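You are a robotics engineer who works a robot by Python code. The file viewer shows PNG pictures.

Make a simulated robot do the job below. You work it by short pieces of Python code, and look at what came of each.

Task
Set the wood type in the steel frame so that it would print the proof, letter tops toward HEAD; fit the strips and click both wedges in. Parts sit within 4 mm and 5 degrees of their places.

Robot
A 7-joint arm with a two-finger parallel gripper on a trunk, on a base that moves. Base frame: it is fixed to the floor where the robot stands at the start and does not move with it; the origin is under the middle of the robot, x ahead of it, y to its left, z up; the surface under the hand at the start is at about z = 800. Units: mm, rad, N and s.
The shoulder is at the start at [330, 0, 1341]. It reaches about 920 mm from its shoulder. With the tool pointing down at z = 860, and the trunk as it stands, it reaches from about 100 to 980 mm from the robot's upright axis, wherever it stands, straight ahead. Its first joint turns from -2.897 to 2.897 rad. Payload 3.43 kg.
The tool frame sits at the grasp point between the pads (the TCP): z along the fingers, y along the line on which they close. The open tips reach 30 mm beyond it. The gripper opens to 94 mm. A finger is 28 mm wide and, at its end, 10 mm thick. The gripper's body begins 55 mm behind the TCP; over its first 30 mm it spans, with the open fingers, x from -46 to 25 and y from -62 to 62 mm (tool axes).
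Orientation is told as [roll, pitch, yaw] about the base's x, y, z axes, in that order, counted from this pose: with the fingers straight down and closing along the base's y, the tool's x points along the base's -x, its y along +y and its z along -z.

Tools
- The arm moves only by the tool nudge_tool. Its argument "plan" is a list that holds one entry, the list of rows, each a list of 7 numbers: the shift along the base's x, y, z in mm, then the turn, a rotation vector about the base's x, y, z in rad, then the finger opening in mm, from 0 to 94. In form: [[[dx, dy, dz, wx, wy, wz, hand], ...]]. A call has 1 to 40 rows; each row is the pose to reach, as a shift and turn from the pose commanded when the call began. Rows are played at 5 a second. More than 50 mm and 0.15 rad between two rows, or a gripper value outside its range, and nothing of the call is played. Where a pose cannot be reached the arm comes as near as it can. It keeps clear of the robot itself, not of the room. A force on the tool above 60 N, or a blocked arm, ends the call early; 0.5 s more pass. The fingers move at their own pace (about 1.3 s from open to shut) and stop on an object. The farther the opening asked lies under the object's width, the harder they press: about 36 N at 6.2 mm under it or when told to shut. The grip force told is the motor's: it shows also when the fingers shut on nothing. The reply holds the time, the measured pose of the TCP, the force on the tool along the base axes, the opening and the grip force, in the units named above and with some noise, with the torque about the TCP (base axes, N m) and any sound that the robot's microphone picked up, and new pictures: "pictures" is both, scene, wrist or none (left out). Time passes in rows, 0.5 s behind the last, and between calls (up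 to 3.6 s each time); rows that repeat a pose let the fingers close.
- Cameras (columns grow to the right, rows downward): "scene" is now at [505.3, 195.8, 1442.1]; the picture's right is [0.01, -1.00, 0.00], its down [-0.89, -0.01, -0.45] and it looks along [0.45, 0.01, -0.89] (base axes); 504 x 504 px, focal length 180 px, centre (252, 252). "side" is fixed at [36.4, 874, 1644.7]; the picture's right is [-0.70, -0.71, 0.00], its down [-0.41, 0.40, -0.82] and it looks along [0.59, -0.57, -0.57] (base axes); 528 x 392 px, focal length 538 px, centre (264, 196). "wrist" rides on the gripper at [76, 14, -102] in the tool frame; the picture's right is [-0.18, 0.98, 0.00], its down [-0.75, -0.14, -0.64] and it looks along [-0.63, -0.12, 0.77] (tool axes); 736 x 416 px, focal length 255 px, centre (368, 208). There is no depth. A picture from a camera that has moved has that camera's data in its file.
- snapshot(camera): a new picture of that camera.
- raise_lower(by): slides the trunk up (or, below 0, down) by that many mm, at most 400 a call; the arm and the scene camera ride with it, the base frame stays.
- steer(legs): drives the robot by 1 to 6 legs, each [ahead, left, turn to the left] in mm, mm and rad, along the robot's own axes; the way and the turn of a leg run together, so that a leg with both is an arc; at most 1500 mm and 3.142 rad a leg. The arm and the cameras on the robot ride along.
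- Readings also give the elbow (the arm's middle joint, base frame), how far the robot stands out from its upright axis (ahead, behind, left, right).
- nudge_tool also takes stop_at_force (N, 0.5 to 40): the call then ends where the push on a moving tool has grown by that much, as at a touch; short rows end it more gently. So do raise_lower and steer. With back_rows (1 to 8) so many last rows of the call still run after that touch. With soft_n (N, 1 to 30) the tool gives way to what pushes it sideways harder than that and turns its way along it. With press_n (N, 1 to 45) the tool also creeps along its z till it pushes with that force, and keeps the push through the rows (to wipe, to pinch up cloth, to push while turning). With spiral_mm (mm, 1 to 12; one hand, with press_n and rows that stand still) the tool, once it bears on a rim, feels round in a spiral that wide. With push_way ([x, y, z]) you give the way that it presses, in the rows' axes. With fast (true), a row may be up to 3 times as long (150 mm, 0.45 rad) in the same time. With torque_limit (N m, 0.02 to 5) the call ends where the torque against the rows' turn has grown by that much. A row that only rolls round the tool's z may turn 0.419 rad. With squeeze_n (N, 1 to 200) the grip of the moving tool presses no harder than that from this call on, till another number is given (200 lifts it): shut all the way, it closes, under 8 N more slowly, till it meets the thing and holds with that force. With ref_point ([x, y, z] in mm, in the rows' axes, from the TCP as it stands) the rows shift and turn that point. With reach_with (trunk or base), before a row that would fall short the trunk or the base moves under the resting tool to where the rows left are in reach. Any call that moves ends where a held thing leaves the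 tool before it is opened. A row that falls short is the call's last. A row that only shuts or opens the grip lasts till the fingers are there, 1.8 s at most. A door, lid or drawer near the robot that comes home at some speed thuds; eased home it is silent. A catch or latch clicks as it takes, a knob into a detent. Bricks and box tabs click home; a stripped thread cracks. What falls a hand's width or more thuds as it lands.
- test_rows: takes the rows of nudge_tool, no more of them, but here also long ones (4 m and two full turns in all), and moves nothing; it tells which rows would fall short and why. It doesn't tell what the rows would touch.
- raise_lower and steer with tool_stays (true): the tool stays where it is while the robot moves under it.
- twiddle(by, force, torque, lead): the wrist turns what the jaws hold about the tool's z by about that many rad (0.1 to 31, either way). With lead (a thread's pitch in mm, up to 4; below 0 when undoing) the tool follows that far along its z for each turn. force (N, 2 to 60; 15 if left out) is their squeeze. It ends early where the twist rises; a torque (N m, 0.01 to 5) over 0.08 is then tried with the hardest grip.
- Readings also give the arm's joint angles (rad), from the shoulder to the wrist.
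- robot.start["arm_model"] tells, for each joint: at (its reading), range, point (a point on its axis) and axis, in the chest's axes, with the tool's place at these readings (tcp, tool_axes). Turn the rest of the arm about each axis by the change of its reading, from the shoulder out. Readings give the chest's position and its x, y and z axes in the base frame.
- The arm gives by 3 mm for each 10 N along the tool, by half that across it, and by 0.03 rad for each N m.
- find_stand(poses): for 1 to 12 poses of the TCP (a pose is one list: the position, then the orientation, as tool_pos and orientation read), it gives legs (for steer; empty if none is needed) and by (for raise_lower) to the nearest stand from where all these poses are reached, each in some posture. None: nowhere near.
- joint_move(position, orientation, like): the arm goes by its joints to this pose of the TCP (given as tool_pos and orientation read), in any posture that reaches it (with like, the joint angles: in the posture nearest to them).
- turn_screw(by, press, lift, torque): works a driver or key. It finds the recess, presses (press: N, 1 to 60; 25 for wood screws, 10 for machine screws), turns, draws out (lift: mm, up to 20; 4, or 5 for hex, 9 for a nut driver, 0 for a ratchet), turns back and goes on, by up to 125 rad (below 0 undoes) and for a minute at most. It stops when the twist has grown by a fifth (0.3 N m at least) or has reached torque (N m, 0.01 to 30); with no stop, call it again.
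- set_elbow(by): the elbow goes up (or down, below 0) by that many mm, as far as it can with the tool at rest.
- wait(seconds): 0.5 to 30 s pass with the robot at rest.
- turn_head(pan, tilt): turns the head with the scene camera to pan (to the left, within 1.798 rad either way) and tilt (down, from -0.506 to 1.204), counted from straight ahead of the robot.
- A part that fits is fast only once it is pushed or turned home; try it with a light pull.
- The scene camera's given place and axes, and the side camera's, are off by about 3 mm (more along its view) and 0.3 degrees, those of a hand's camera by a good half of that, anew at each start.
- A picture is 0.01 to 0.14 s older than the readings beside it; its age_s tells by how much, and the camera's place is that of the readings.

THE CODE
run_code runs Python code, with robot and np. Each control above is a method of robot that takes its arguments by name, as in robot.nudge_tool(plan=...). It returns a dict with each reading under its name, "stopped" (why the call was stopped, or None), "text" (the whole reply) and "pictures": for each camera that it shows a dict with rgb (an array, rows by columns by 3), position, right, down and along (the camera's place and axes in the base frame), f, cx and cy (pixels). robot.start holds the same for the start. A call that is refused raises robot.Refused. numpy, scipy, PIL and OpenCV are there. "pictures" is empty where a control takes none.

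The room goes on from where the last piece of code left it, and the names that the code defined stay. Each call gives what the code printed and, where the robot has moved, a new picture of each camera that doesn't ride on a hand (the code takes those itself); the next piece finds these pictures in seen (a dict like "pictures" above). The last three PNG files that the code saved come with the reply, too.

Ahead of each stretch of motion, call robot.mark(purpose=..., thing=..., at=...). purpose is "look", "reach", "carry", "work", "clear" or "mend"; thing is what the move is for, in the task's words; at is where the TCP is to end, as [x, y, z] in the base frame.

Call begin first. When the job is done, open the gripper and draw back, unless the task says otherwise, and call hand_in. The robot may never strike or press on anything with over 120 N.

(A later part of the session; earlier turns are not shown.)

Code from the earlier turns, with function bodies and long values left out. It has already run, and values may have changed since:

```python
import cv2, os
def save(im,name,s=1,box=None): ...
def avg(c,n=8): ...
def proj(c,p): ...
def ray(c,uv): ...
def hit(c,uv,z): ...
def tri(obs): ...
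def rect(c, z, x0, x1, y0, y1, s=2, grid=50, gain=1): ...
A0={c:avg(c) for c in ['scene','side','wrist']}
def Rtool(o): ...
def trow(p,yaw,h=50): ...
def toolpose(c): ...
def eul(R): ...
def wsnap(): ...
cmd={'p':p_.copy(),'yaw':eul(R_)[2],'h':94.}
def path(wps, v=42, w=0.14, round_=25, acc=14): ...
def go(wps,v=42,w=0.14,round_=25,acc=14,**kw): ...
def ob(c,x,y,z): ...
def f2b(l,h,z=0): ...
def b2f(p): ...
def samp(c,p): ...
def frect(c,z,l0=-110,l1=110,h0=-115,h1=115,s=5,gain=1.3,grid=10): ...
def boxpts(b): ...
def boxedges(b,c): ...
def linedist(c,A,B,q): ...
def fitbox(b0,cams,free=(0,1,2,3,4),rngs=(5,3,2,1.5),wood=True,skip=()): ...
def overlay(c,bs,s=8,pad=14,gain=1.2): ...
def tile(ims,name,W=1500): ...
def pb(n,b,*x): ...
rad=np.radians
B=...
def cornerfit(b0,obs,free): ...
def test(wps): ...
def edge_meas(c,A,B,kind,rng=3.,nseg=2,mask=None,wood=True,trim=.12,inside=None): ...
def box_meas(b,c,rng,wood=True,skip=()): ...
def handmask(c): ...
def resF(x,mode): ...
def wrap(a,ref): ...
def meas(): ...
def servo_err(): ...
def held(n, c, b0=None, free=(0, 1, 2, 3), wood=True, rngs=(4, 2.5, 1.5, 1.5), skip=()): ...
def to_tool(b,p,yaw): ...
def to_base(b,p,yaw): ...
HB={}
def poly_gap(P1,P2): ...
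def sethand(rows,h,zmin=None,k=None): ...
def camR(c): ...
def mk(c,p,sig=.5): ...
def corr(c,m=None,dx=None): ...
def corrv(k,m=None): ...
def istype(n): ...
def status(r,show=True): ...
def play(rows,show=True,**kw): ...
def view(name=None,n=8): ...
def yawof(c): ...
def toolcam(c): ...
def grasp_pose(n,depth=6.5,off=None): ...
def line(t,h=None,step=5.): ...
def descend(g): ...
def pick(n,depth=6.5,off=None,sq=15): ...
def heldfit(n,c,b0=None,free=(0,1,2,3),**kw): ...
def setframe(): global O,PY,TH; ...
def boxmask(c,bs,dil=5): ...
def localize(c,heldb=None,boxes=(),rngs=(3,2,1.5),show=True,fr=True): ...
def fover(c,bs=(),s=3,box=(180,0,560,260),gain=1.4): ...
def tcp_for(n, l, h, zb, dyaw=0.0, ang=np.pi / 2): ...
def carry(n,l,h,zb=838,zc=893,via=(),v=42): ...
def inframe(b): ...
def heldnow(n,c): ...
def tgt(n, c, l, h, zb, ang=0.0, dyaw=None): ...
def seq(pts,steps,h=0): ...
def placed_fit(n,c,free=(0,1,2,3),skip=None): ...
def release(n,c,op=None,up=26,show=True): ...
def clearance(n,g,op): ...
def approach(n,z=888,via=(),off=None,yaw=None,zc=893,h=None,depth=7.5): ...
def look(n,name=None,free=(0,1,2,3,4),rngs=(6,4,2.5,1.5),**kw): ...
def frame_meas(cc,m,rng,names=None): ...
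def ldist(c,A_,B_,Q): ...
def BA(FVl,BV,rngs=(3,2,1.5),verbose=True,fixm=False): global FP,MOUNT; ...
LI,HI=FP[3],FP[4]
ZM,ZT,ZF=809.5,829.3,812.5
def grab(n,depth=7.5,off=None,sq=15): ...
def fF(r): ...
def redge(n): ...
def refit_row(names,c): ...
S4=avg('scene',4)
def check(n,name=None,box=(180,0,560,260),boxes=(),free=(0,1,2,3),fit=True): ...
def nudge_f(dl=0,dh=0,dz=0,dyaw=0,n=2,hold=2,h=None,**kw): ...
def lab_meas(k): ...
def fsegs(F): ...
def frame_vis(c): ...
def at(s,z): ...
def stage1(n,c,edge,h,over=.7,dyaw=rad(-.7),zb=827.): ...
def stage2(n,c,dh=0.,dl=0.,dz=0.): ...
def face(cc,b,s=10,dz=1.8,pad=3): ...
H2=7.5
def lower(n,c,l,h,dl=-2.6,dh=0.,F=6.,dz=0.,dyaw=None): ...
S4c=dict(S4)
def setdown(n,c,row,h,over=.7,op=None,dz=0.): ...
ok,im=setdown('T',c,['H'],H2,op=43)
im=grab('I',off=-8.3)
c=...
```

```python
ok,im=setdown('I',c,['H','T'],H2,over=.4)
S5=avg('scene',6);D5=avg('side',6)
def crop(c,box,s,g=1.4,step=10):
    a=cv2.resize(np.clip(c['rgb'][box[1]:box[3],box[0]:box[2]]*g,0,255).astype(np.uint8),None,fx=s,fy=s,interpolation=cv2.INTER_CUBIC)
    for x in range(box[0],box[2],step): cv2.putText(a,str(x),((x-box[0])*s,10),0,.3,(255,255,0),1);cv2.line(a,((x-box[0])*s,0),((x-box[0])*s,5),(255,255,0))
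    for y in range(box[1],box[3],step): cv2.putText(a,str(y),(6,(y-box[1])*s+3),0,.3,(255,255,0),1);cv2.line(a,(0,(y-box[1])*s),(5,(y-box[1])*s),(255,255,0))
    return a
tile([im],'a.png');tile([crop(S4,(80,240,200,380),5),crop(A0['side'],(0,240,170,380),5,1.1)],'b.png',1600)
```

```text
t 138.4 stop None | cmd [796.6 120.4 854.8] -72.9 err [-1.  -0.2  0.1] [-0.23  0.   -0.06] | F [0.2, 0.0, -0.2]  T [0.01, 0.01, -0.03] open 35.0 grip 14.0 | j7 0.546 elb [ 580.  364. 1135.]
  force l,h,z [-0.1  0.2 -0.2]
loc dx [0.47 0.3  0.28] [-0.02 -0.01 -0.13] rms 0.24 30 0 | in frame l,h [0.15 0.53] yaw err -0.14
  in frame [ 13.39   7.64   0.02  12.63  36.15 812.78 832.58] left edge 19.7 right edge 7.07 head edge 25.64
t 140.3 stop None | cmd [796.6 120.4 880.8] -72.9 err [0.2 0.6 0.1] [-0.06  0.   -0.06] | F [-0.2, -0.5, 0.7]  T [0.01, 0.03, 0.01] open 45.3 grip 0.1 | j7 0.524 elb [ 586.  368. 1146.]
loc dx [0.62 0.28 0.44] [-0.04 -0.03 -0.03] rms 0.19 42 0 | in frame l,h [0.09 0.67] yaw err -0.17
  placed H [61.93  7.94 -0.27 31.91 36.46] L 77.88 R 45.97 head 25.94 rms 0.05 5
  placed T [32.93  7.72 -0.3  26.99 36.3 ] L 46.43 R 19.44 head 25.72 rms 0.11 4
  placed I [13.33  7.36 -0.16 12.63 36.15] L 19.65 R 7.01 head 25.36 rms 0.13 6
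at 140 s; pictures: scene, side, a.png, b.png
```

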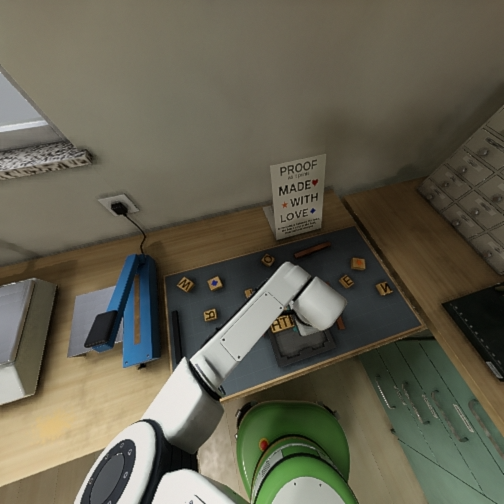

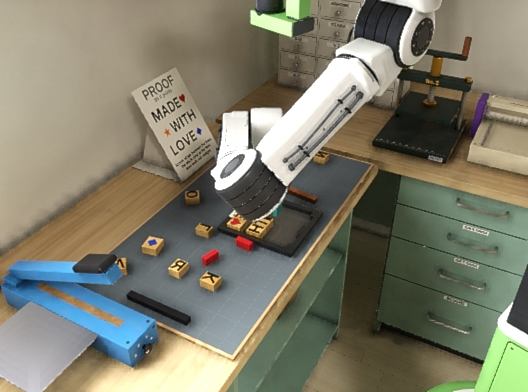

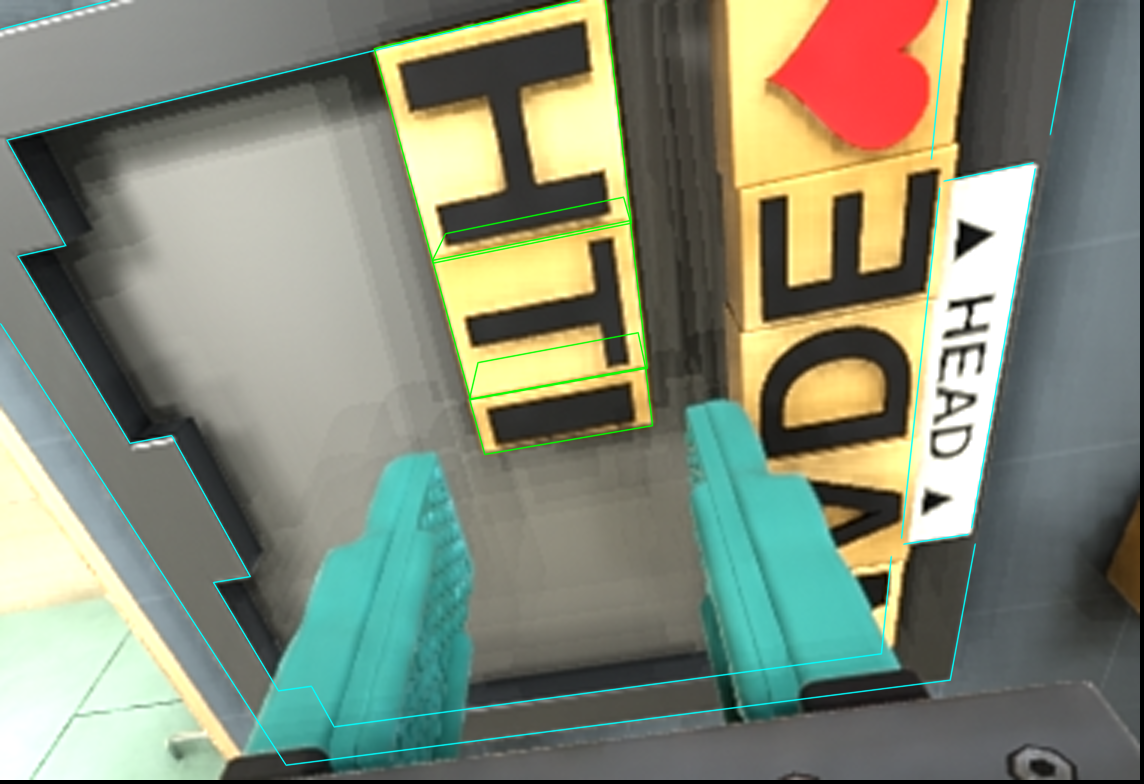

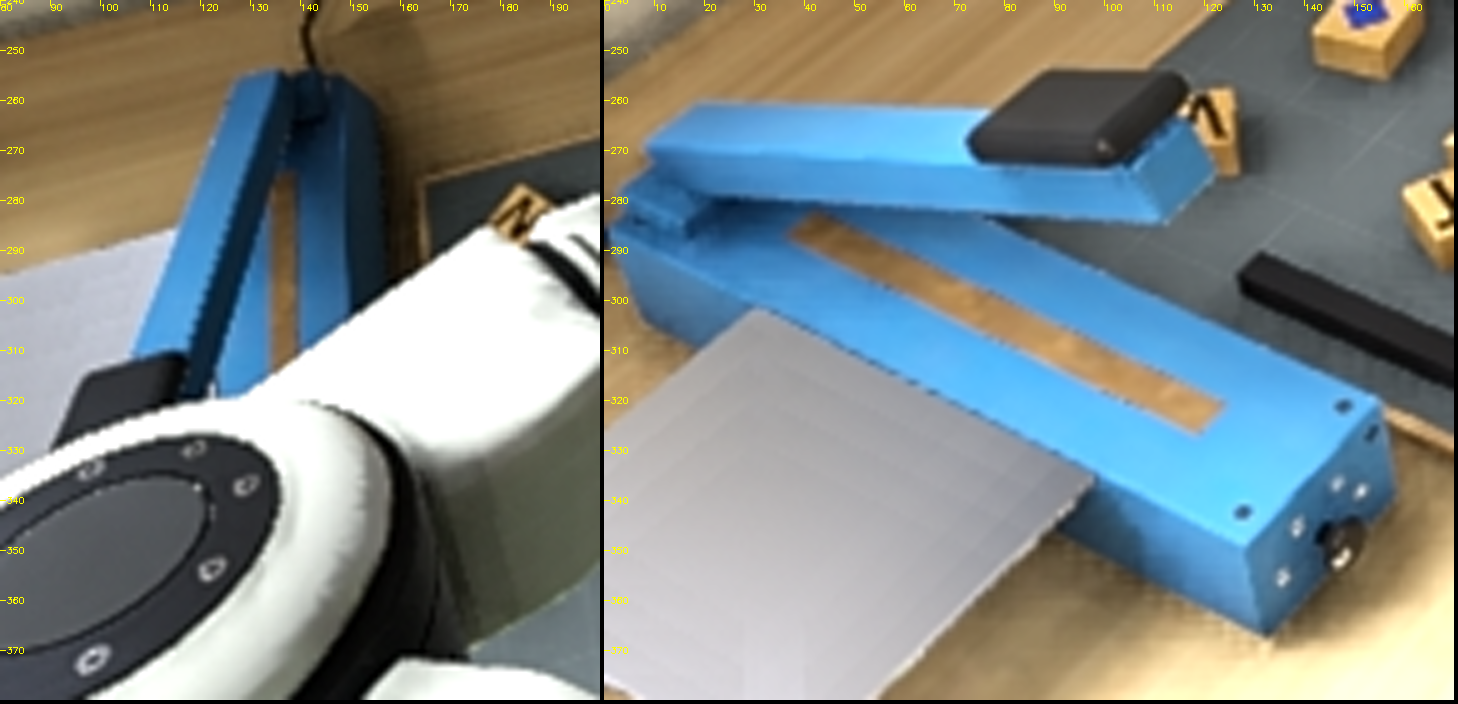

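```python
tile([crop(S5,(80,240,200,380),6)],'c.png')
Dd=A0['side']
print('base front right top',tri([(S5,np.array([152,359.])),(Dd,np.array([155.5,320.]))]))
print('base front left top',tri([(S5,np.array([123,365.5])),(Dd,np.array([128,349.]))]))
print('handle front right',tri([(S5,np.array([107,343.])),(Dd,np.array([116,257.]))]))
print('handle back right',tri([(S5,np.array([115.5,311.])),(Dd,np.array([88,254.]))]))
print('arm back right',tri([(S5,np.array([136,254.])),(Dd,np.array([18,260.5]))]))
print('base right edge', hit(S5,np.array([[148,256.],[152,359]]),855).round())
```

```text
base front right top (array([685.87482797, 527.42575457, 860.39073153]), [array([-0.2, -0.2]), array([0.3, 0.1])])
base front left top (array([668.07757323, 602.99461798, 857.3302042 ]), [array([0.3, 0.4]), array([-0.8, -0.2])])
handle front right (array([ 726.18145521,  559.38598028, 1013.26792332]), [array([-0.8, -0.9]), array([1.4, 0.5])])
handle back right (array([794.67870034, 580.63442654, 990.46943618]), [array([-0.6, -0.6]), array([1. , 0.5])])
arm back right (array([997.39427332, 650.35481299, 888.69542169]), [array([-0.3, -0.3]), array([0.6, 0.4])])
base right edge [[1005.  628.  855.]
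 [ 685.  529.  855.]]
at 140 s; pictures: c.png
```

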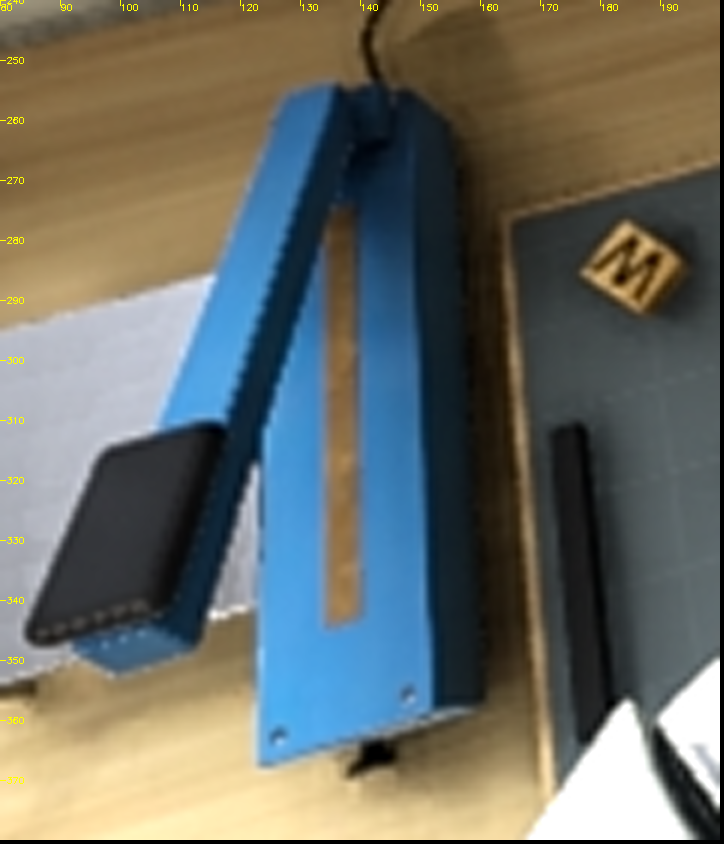

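```python
r=approach('W');c,im2=look('W');SW=avg('scene',4);DW=avg('side',4);qW=r['joint angles'];pW=cmd['p'].copy();eW=r['elbow']
tile([im2],'a.png');save(np.clip(c['rgb']*1.2,0,255),'b.png',1.6)
```

```text
t 144.7 stop None | cmd [911.2 483.2 888. ] 59.2 err [0.4 0.7 0.3] [ 0.11  0.23 -0.04] | F [0.6, 1.1, -0.2]  T [0.0, -0.01, 0.02] open 45.3 grip 0.1 | j7 -0.553 elb [ 605.  361. 1141.]
W [910.4 483.8] 148.5 [ 43.4  36.5 809.5 829.3] 0.1 12
   shift [-0.7  0.6] -0.6
   finger room {}
at 145 s; pictures: scene, side, a.png, b.png
```

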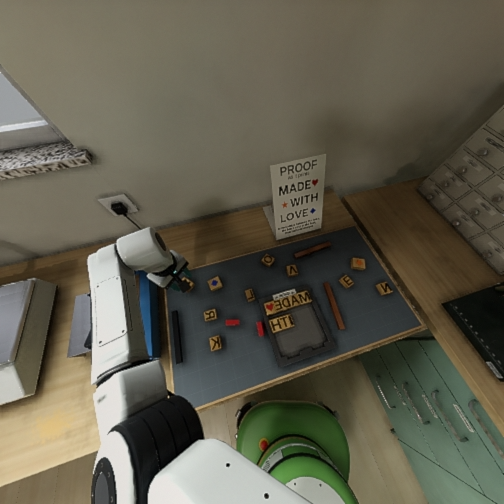

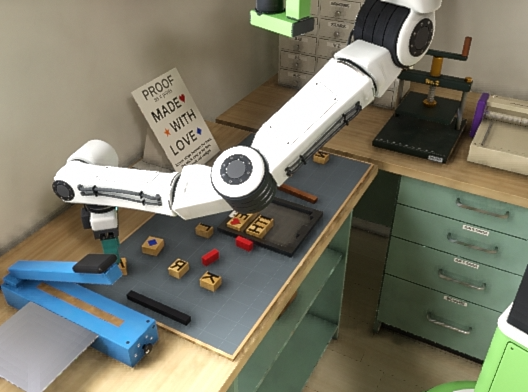

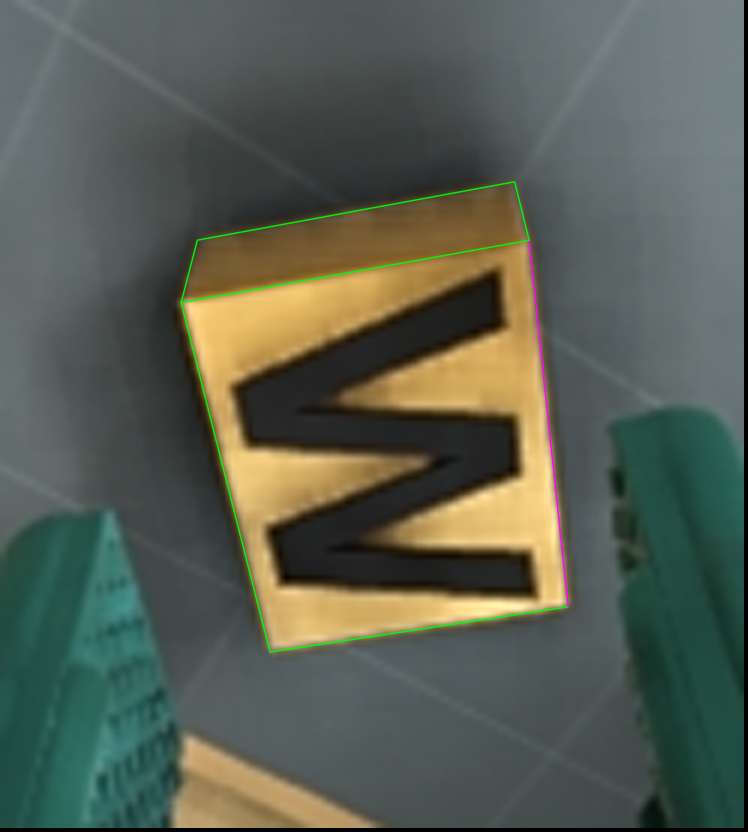

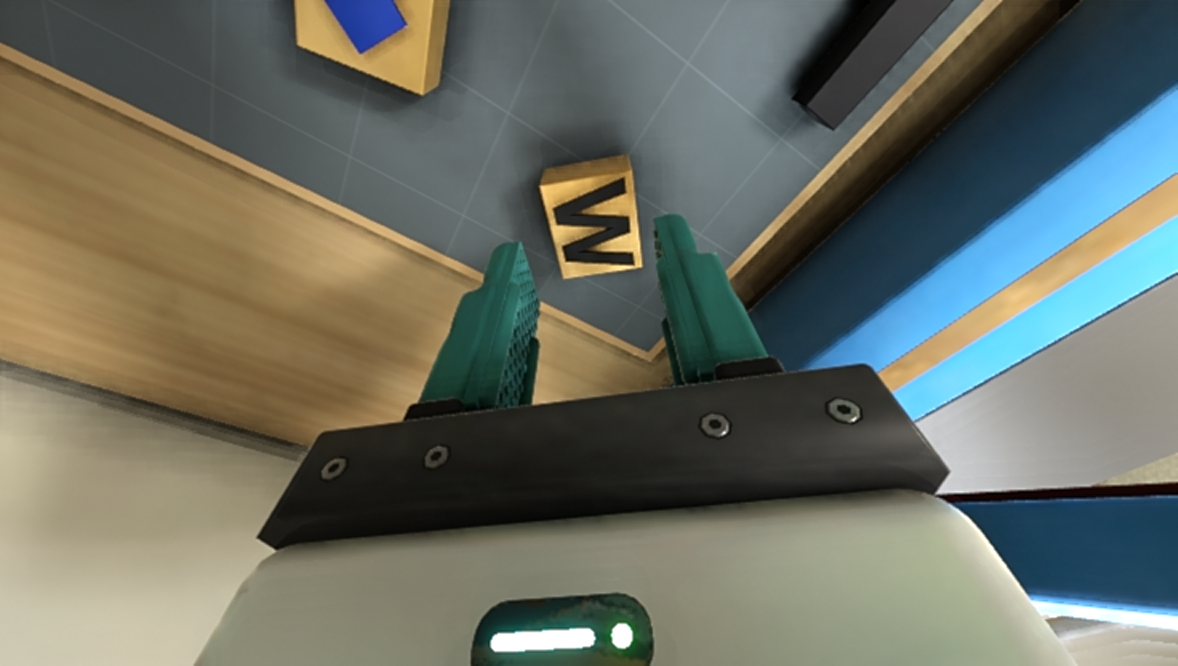

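```python
im=grab('W')
if im is not None:
    r=carry('W',redge('I')-HB['W'][3]/2-2.5,H2,zb=839)
    c,im2=check('W','W_h');refit_row(['H','T','I'],c)
    tile([im,im2],'c.png')
```

```text
t 146.7 stop None | cmd [910.4 483.8 851.8] 58.5 err [-0.2  0.9 -0.3] [0.06 0.29 0.07] | F [-0.1, -0.2, -0.1]  T [0.01, -0.02, 0.02] open 45.3 grip 0.1 | j7 -0.501 elb [ 612.  353. 1128.]
t 147.9 stop None | cmd [910.4 483.8 851.8] 58.5 err [ 0.1  0.9 -0.3] [0.06 0.29 0.07] | F [-1.2, -0.5, 1.8] [0.07, -0.01, 0.1] T [-0.06, 0.04, -0.01] open 35.4 grip 13.5 | j7 -0.501 elb [ 612.  353. 1128.]
held W [0.2 0. ] 89.8 [ 43.2  36.5 -42.3 -22.5] 0.1 9
t 152.7 stop None | cmd [803.3 100.2 881.3] -73.1 err [-0.2 -0.2 -0.5] [0.   0.06 0.  ] | F [-0.1, -0.5, -0.2]  T [0.0, 0.0, -0.01] open 35.3 grip 12.9 | j7 0.48 elb [ 600.  358. 1129.]
held W [-0.   0.2] 90.4 [ 43.3  36.5 -42.3 -22.5] 0.14 8
loc dx [-0.05  0.02 -0.21] [-0.02 -0.01 -0.  ] rms 0.15 32 0 | in frame l,h [ 0.04 -0.05] yaw err -0.12
  in frame [-16.82   7.63   0.25  43.32  36.45 838.79 858.59] left edge 4.84 right edge -38.48 head edge 25.63
  placed H [61.93  7.94 -0.82 31.91 36.46] L 77.88 R 45.97 head 25.94 rms 0.0 1
  placed T [32.94  7.67 -0.27 26.99 36.3 ] L 46.43 R 19.44 head 25.67 rms 0.07 4
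  placed I [13.63  7.32 -0.19 12.63 36.15] L 19.95 R 7.32 head 25.32 rms 0.13 6
at 153 s; pictures: scene, side, c.png
```

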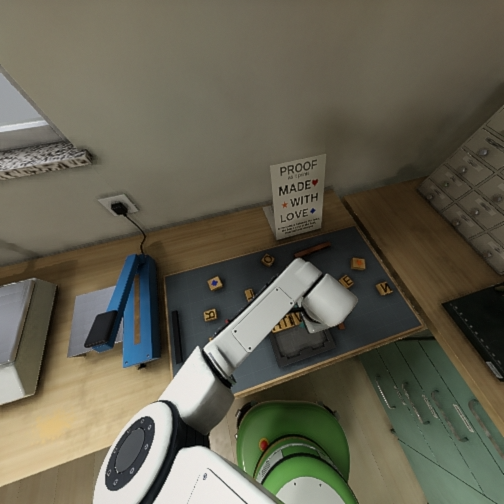

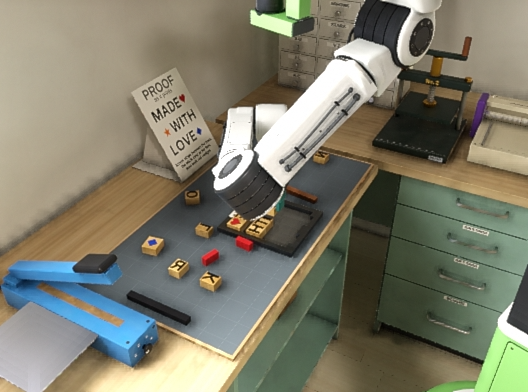

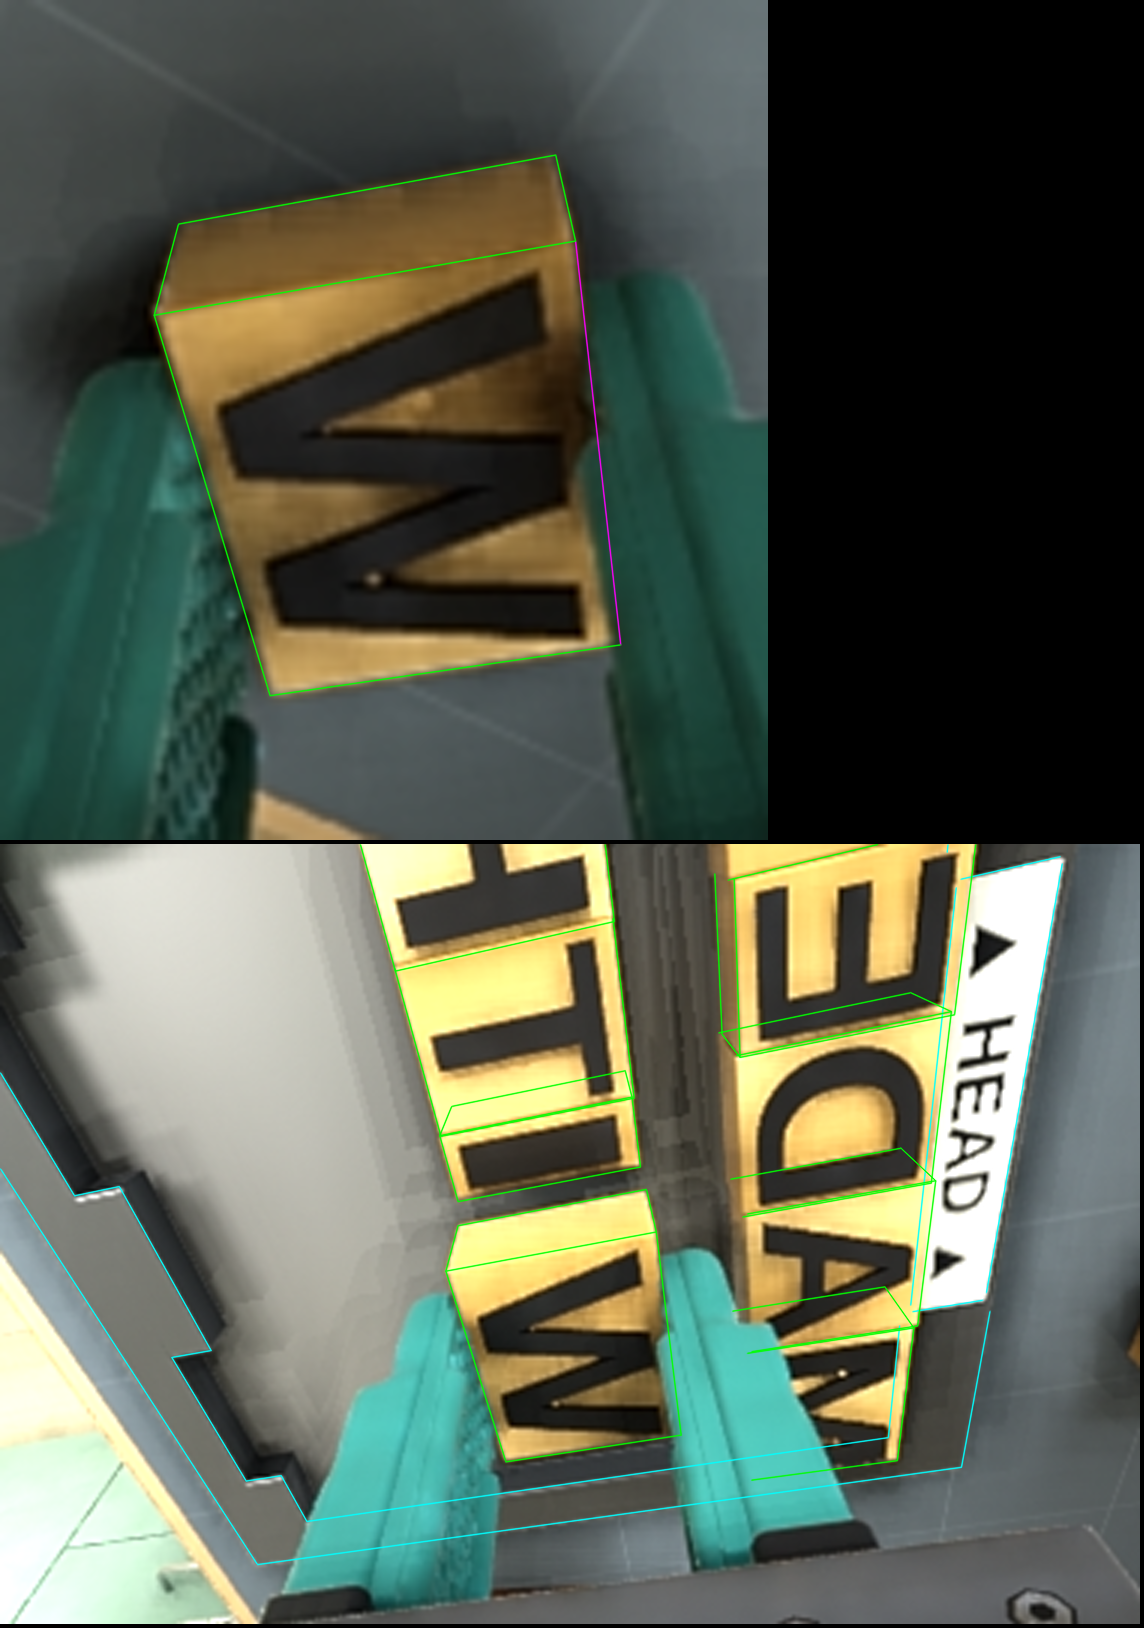

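```python
ok,im=setdown('W',c,['H','T','I'],H2,over=1.4,dz=.2)
if ok:
    r=approach('star');c,im2=look('star');tile([im,im2],'a.png')
else: tile([im],'a.png')
```

```text
t 154.9 stop None | cmd [802.1 103.9 855. ] -73.2 err [-0.7 -0.4  0.2] [0.   0.06 0.15] | F [-0.7, -1.7, 0.1]  T [-0.02, -0.02, -0.01] open 35.3 grip 13.3 | j7 0.504 elb [ 599.  356. 1125.]
  force l,h,z [-1.4 -1.2  0.1]
loc dx [ 0.31 -0.47  0.09] [-0.03 -0.03 -0.03] rms 0.19 30 0 | in frame l,h [-0.54  0.16] yaw err 0.08
  in frame [-13.52   7.71   0.3   43.32  36.45 812.79 832.59] left edge 8.14 right edge -35.18 head edge 25.71
t 156.7 stop None | cmd [802.1 103.9 881. ] -73.2 err [ 1.2 -0.1  0. ] [ 0.11 -0.06  0.15] | F [0.0, 0.1, -1.1]  T [0.0, -0.01, -0.05] open 45.3 grip 0.2 | j7 0.485 elb [ 597.  362. 1137.]
loc dx [0.98 0.28 0.14] [-0.01 -0.02 -0.01] rms 0.17 37 0 | in frame l,h [-0.02  1.02] yaw err 0.07
  placed H [61.93  7.91  0.52 31.91 36.46] L 77.88 R 45.97 head 25.91 rms 0.0 2
  placed T [32.93  7.84 -0.05 26.99 36.3 ] L 46.43 R 19.44 head 25.84 rms 0.09 4
  placed I [13.63  7.57 -0.01 12.63 36.15] L 19.95 R 7.32 head 25.57 rms 0.18 4
  placed W [-13.74   7.47  -0.31  43.32  36.45] L 7.92 R -35.4 head 25.47 rms 0.01 6
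t 161.5 stop None | cmd [ 995.2 -140.6  888. ] 80.6 err [ 1.3  0.1 -0.9] [-0.11 -0.17 -0.08] | F [-0.3, 0.0, 0.0]  T [0.01, -0.04, 0.02] open 45.3 grip 0.0 | j7 -2.08 elb [ 769.  102. 1041.]
star [ 994.7 -140. ] 170.4 [ 41.3  36.5 809.5 829.3] 0.08 12
   shift [-0.5  0.6] -0.2
   finger room {}
at 161 s; pictures: scene, side, a.png
```

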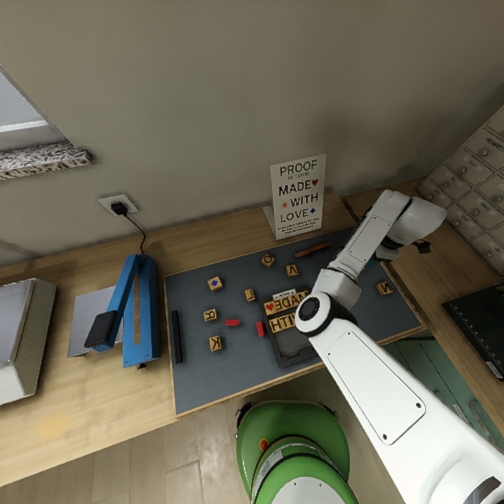

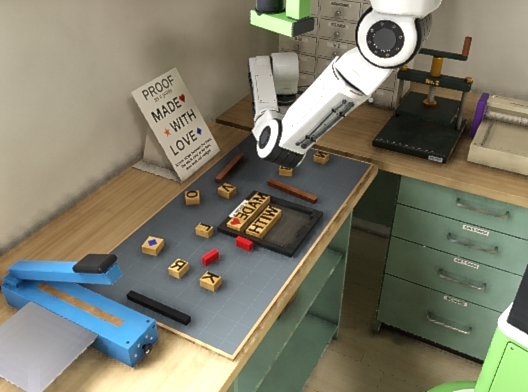

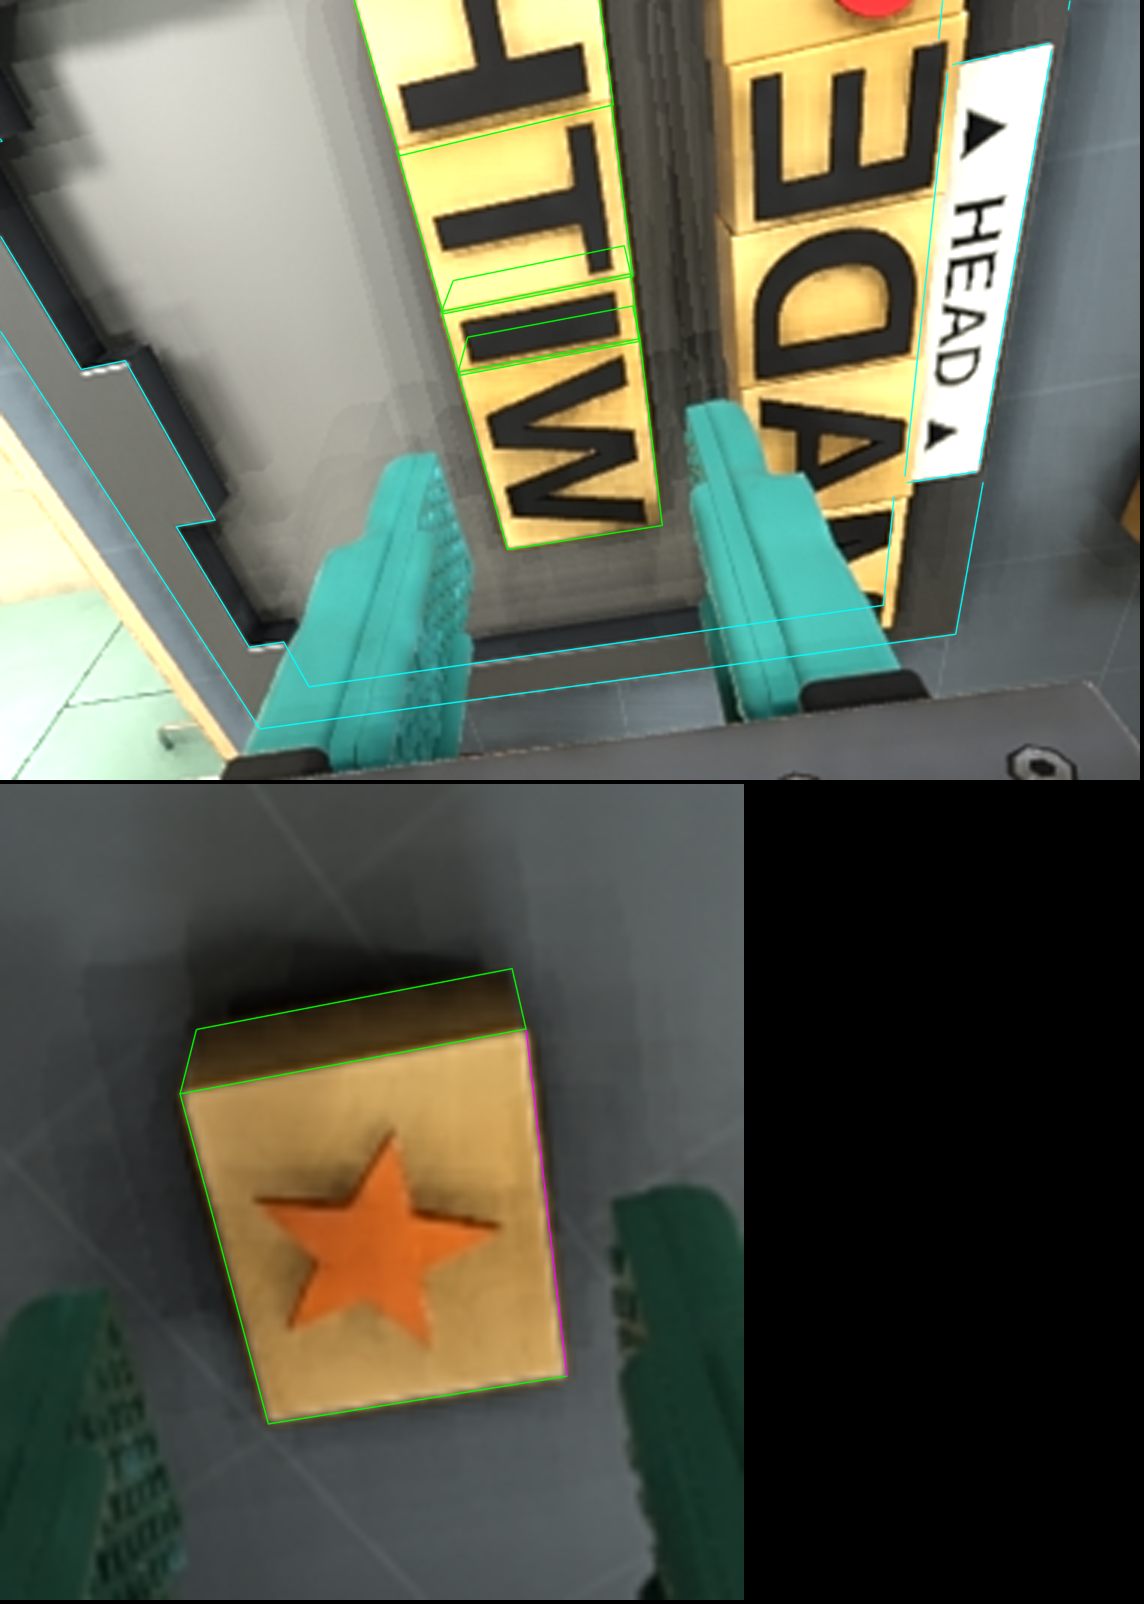

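```python
def card(cc,s=3):
    a=np.array([1105.5,154.2,803]);b_=np.array([1167.2,-44.7,803]);t=np.array([1238.6,193.4,1046.5])
    u=b_-a;v=t-a;W_=int(np.linalg.norm(u)*s);H_=int(np.linalg.norm(v)*s)
    jj,ii=np.meshgrid(np.arange(W_),np.arange(H_));p=a+u*(jj/W_)[...,None]+v*(1-ii/H_)[...,None]
    return np.clip(samp(cc,p)*1.3,0,255).astype(np.uint8)
tile([card(corrv('v1'),2),card(corrv('heart'),2),card(A0['side'],2)],'b.png')
im=grab('star')
if im is not None:
    r=carry('star',redge('W')-HB['star'][3]/2-2.5,H2,zb=839)
    c,im2=check('star','star_h');refit_row(['T','I','W'],c)
    tile([im,im2],'c.png')
```

```text
t 163.5 stop None | cmd [ 994.7 -140.   851.8] 80.4 err [-1.2 -0.4 -1.7] [-0.11 -0.17 -0.04] | F [-0.5, -0.9, -0.2]  T [-0.02, -0.02, 0.0] open 45.3 grip 0.1 | j7 -2.058 elb [ 761.   98. 1038.]
t 164.7 stop None | cmd [ 994.7 -140.   851.8] 80.4 err [-0.4  0.4  1.2] [ 0.   -0.17 -0.04] | F [0.0, 0.7, 0.3] [-0.07, -0.11, -0.07] T [0.02, 0.0, -0.01] open 35.3 grip 13.1 | j7 -2.058 elb [ 760.   99. 1037.]
held star [-0.   0.2] 91.1 [ 41.1  36.5 -42.3 -22.5] 0.18 11
t 169.9 stop None | cmd [815.3  60.4 881.3] -73.1 err [-0.3  0.   1.1] [-0.06 -0.06  0.12] | F [-0.4, 0.1, 0.2]  T [-0.02, 0.0, 0.02] open 35.3 grip 12.8 | j7 0.253 elb [ 677.  356. 1160.]
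held star [-0.4  0.2] 90.8 [ 41.2  36.5 -42.3 -22.5] 0.06 8
loc dx [-0.85  0.42  0.19] [ 0.01  0.01 -0.02] rms 0.19 26 0 | in frame l,h [ 0.65 -0.69] yaw err -0.06
  in frame [-57.47   6.82   0.73  41.15  36.46 839.19 858.99] left edge -36.9 right edge -78.05 head edge 24.82
  placed T [32.93  7.84 -0.05 26.99 36.3 ] L 46.43 R 19.44 head 25.84 rms 0.0 0
  placed I [13.63  7.51  1.12 12.63 36.15] L 19.95 R 7.32 head 25.51 rms 0.09 3
  placed W [-13.48   7.45  -0.11  43.32  36.45] L 8.18 R -35.14 head 25.45 rms 0.06 6
at 170 s; pictures: scene, side, b.png, c.png
```

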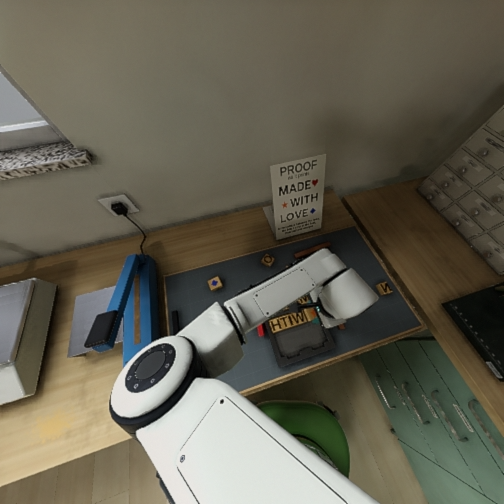

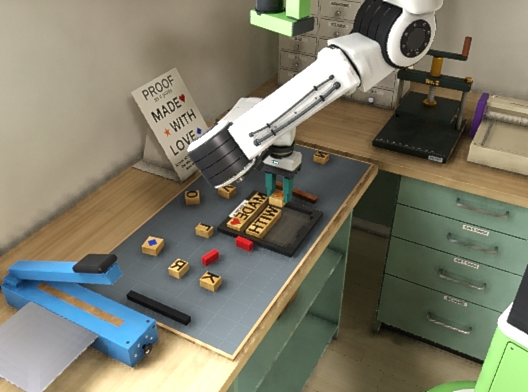

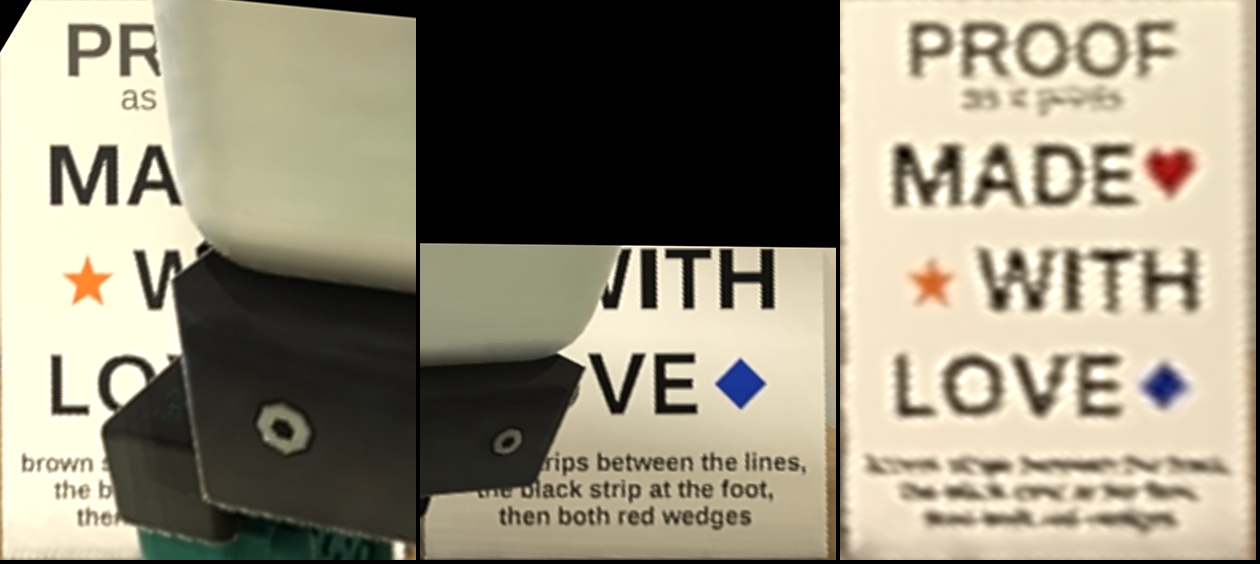

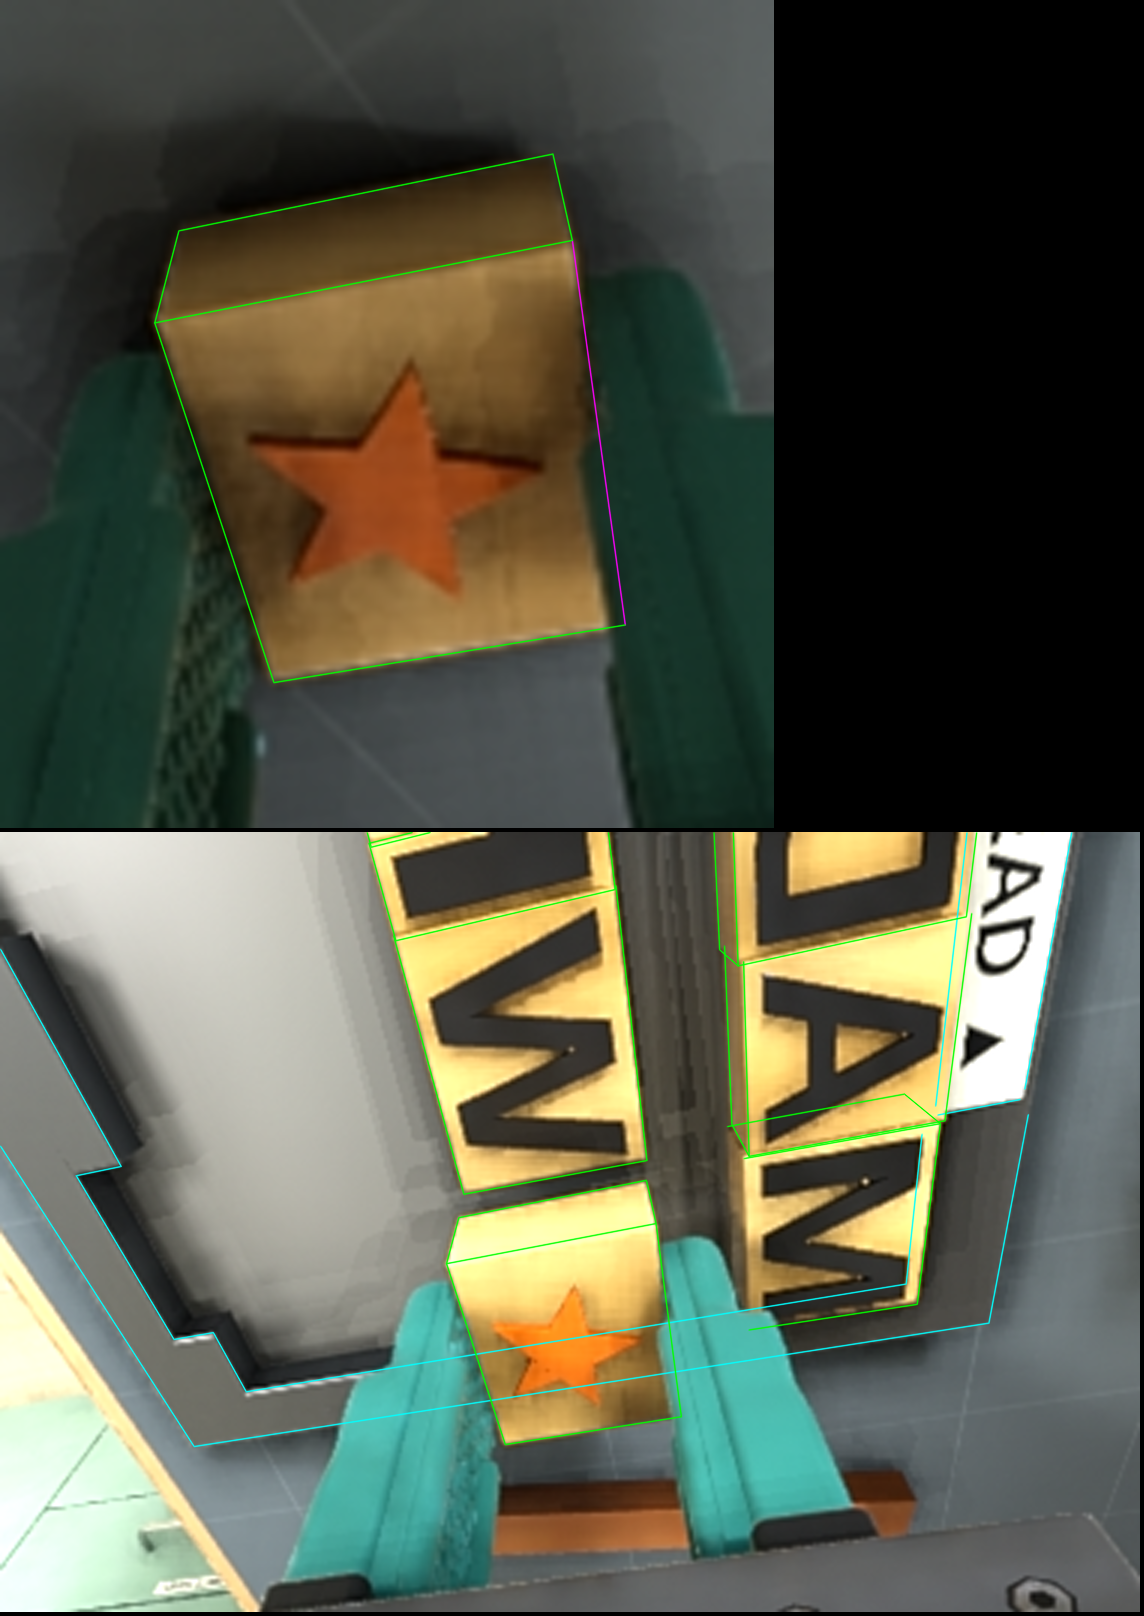

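```python
def lastpiece(n,c,row,h,op=None,over=.6):
    dy=float(np.clip(-(HB[n][2]-np.pi/2)+rad(.15),rad(-.8),0))
    r=stage1(n,c,redge(row[-1]),h,over=over,dyaw=dy);c,im=check(n,n+'_s',fit=False);f=inframe(heldnow(n,c))
    if r['stopped'] or f[0]-f[3]/2<-LI+.5: print('HOLD 1');return False,im
    r=stage2(n,c,dh=h-f[1],dl=-.2,dz=0);c,im=check(n,n+'_p',fit=False);f=inframe(heldnow(n,c))
    if r['stopped'] or abs(f[1]-h)>1 or f[5]>814.2: print('HOLD 2');return False,im
    c=release(n,c,op=op);refit_row(row[-2:]+[n],c);return True,fover(c,[B[k] for k in row+[n]])
ok,im=lastpiece('star',c,['H','T','I','W'],H2)
if ok:
    r=approach('dia');c,im2=look('dia');tile([im,im2],'a.png')
else: tile([im],'a.png')
```

```text
t 171.5 stop None | cmd [815.3  62.8 869.3] -73.6 err [0.7 0.1 1.4] [-0.11 -0.17  0.12] | F [-0.6, -0.5, 0.0] [-0.07, -0.27, -0.14] T [-0.02, -0.01, -0.01] open 35.3 grip 12.9 | j7 0.276 elb [ 676.  351. 1157.]
  force l,h,z [-0.2 -0.1 -0.1]
loc dx [ 0.47  0.01 -0.22] [-0.   -0.01 -0.05] rms 0.19 26 0 | in frame l,h [-0.13  0.45] yaw err 0.07
  in frame [-55.9    8.64   0.28  41.15  36.46 826.78 846.58] left edge -35.32 right edge -76.48 head edge 26.64
t 173.1 stop None | cmd [814.2  62.3 854.8] -73.6 err [-1.2 -0.8 -0.5] [-0.11 -0.17  0.12] | F [-0.4, -0.9, -0.2]  T [0.01, 0.01, 0.04] open 35.3 grip 13.6 | j7 0.283 elb [ 672.  351. 1153.]
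  force l,h,z [-0.7 -0.6 -0.2]
loc dx [0.01 0.33 0.1 ] [-0.   -0.   -0.04] rms 0.2 28 0 | in frame l,h [0.32 0.11] yaw err 0.02
  in frame [-55.66   7.15   0.23  41.15  36.46 812.6  832.4 ] left edge -35.08 right edge -76.23 head edge 25.15
t 174.9 stop None | cmd [814.2  62.3 880.8] -73.6 err [ 0.2 -0.2  0.4] [-0.11 -0.17  0.12] | F [-0.8, -0.8, 0.1]  T [-0.01, -0.01, -0.01] open 45.4 grip 0.0 | j7 0.264 elb [ 676.  356. 1159.]
loc dx [ 0.4  -0.21 -0.08] [-0.   -0.   -0.02] rms 0.18 27 0 | in frame l,h [-0.31  0.32] yaw err 0.1
  placed I [13.63  7.37  1.07 12.63 36.15] L 19.95 R 7.31 head 25.37 rms 0.11 3
  placed W [-13.48   7.31  -0.22  43.32  36.45] L 8.18 R -35.14 head 25.31 rms 0.04 4
  placed star [-55.77   6.96  -0.29  41.15  36.46] L -35.19 R -76.35 head 24.96 rms 0.06 6
t 177.7 stop None | cmd [915.6 382.  888. ] -63.1 err [ 0.3  1.4 -0.7] [ 0.17  0.   -0.23] | F [-0.4, 0.3, -0.7]  T [0.01, 0.01, -0.03] open 45.4 grip 0.1 | j7 1.126 elb [ 612.  400. 1226.]
dia [915.1 382. ] 27.3 [ 39.4  36.5 809.5 829.3] 0.12 12
   shift [-0.5  0.1] 0.4
   finger room {}
at 178 s; pictures: scene, side, a.png
```

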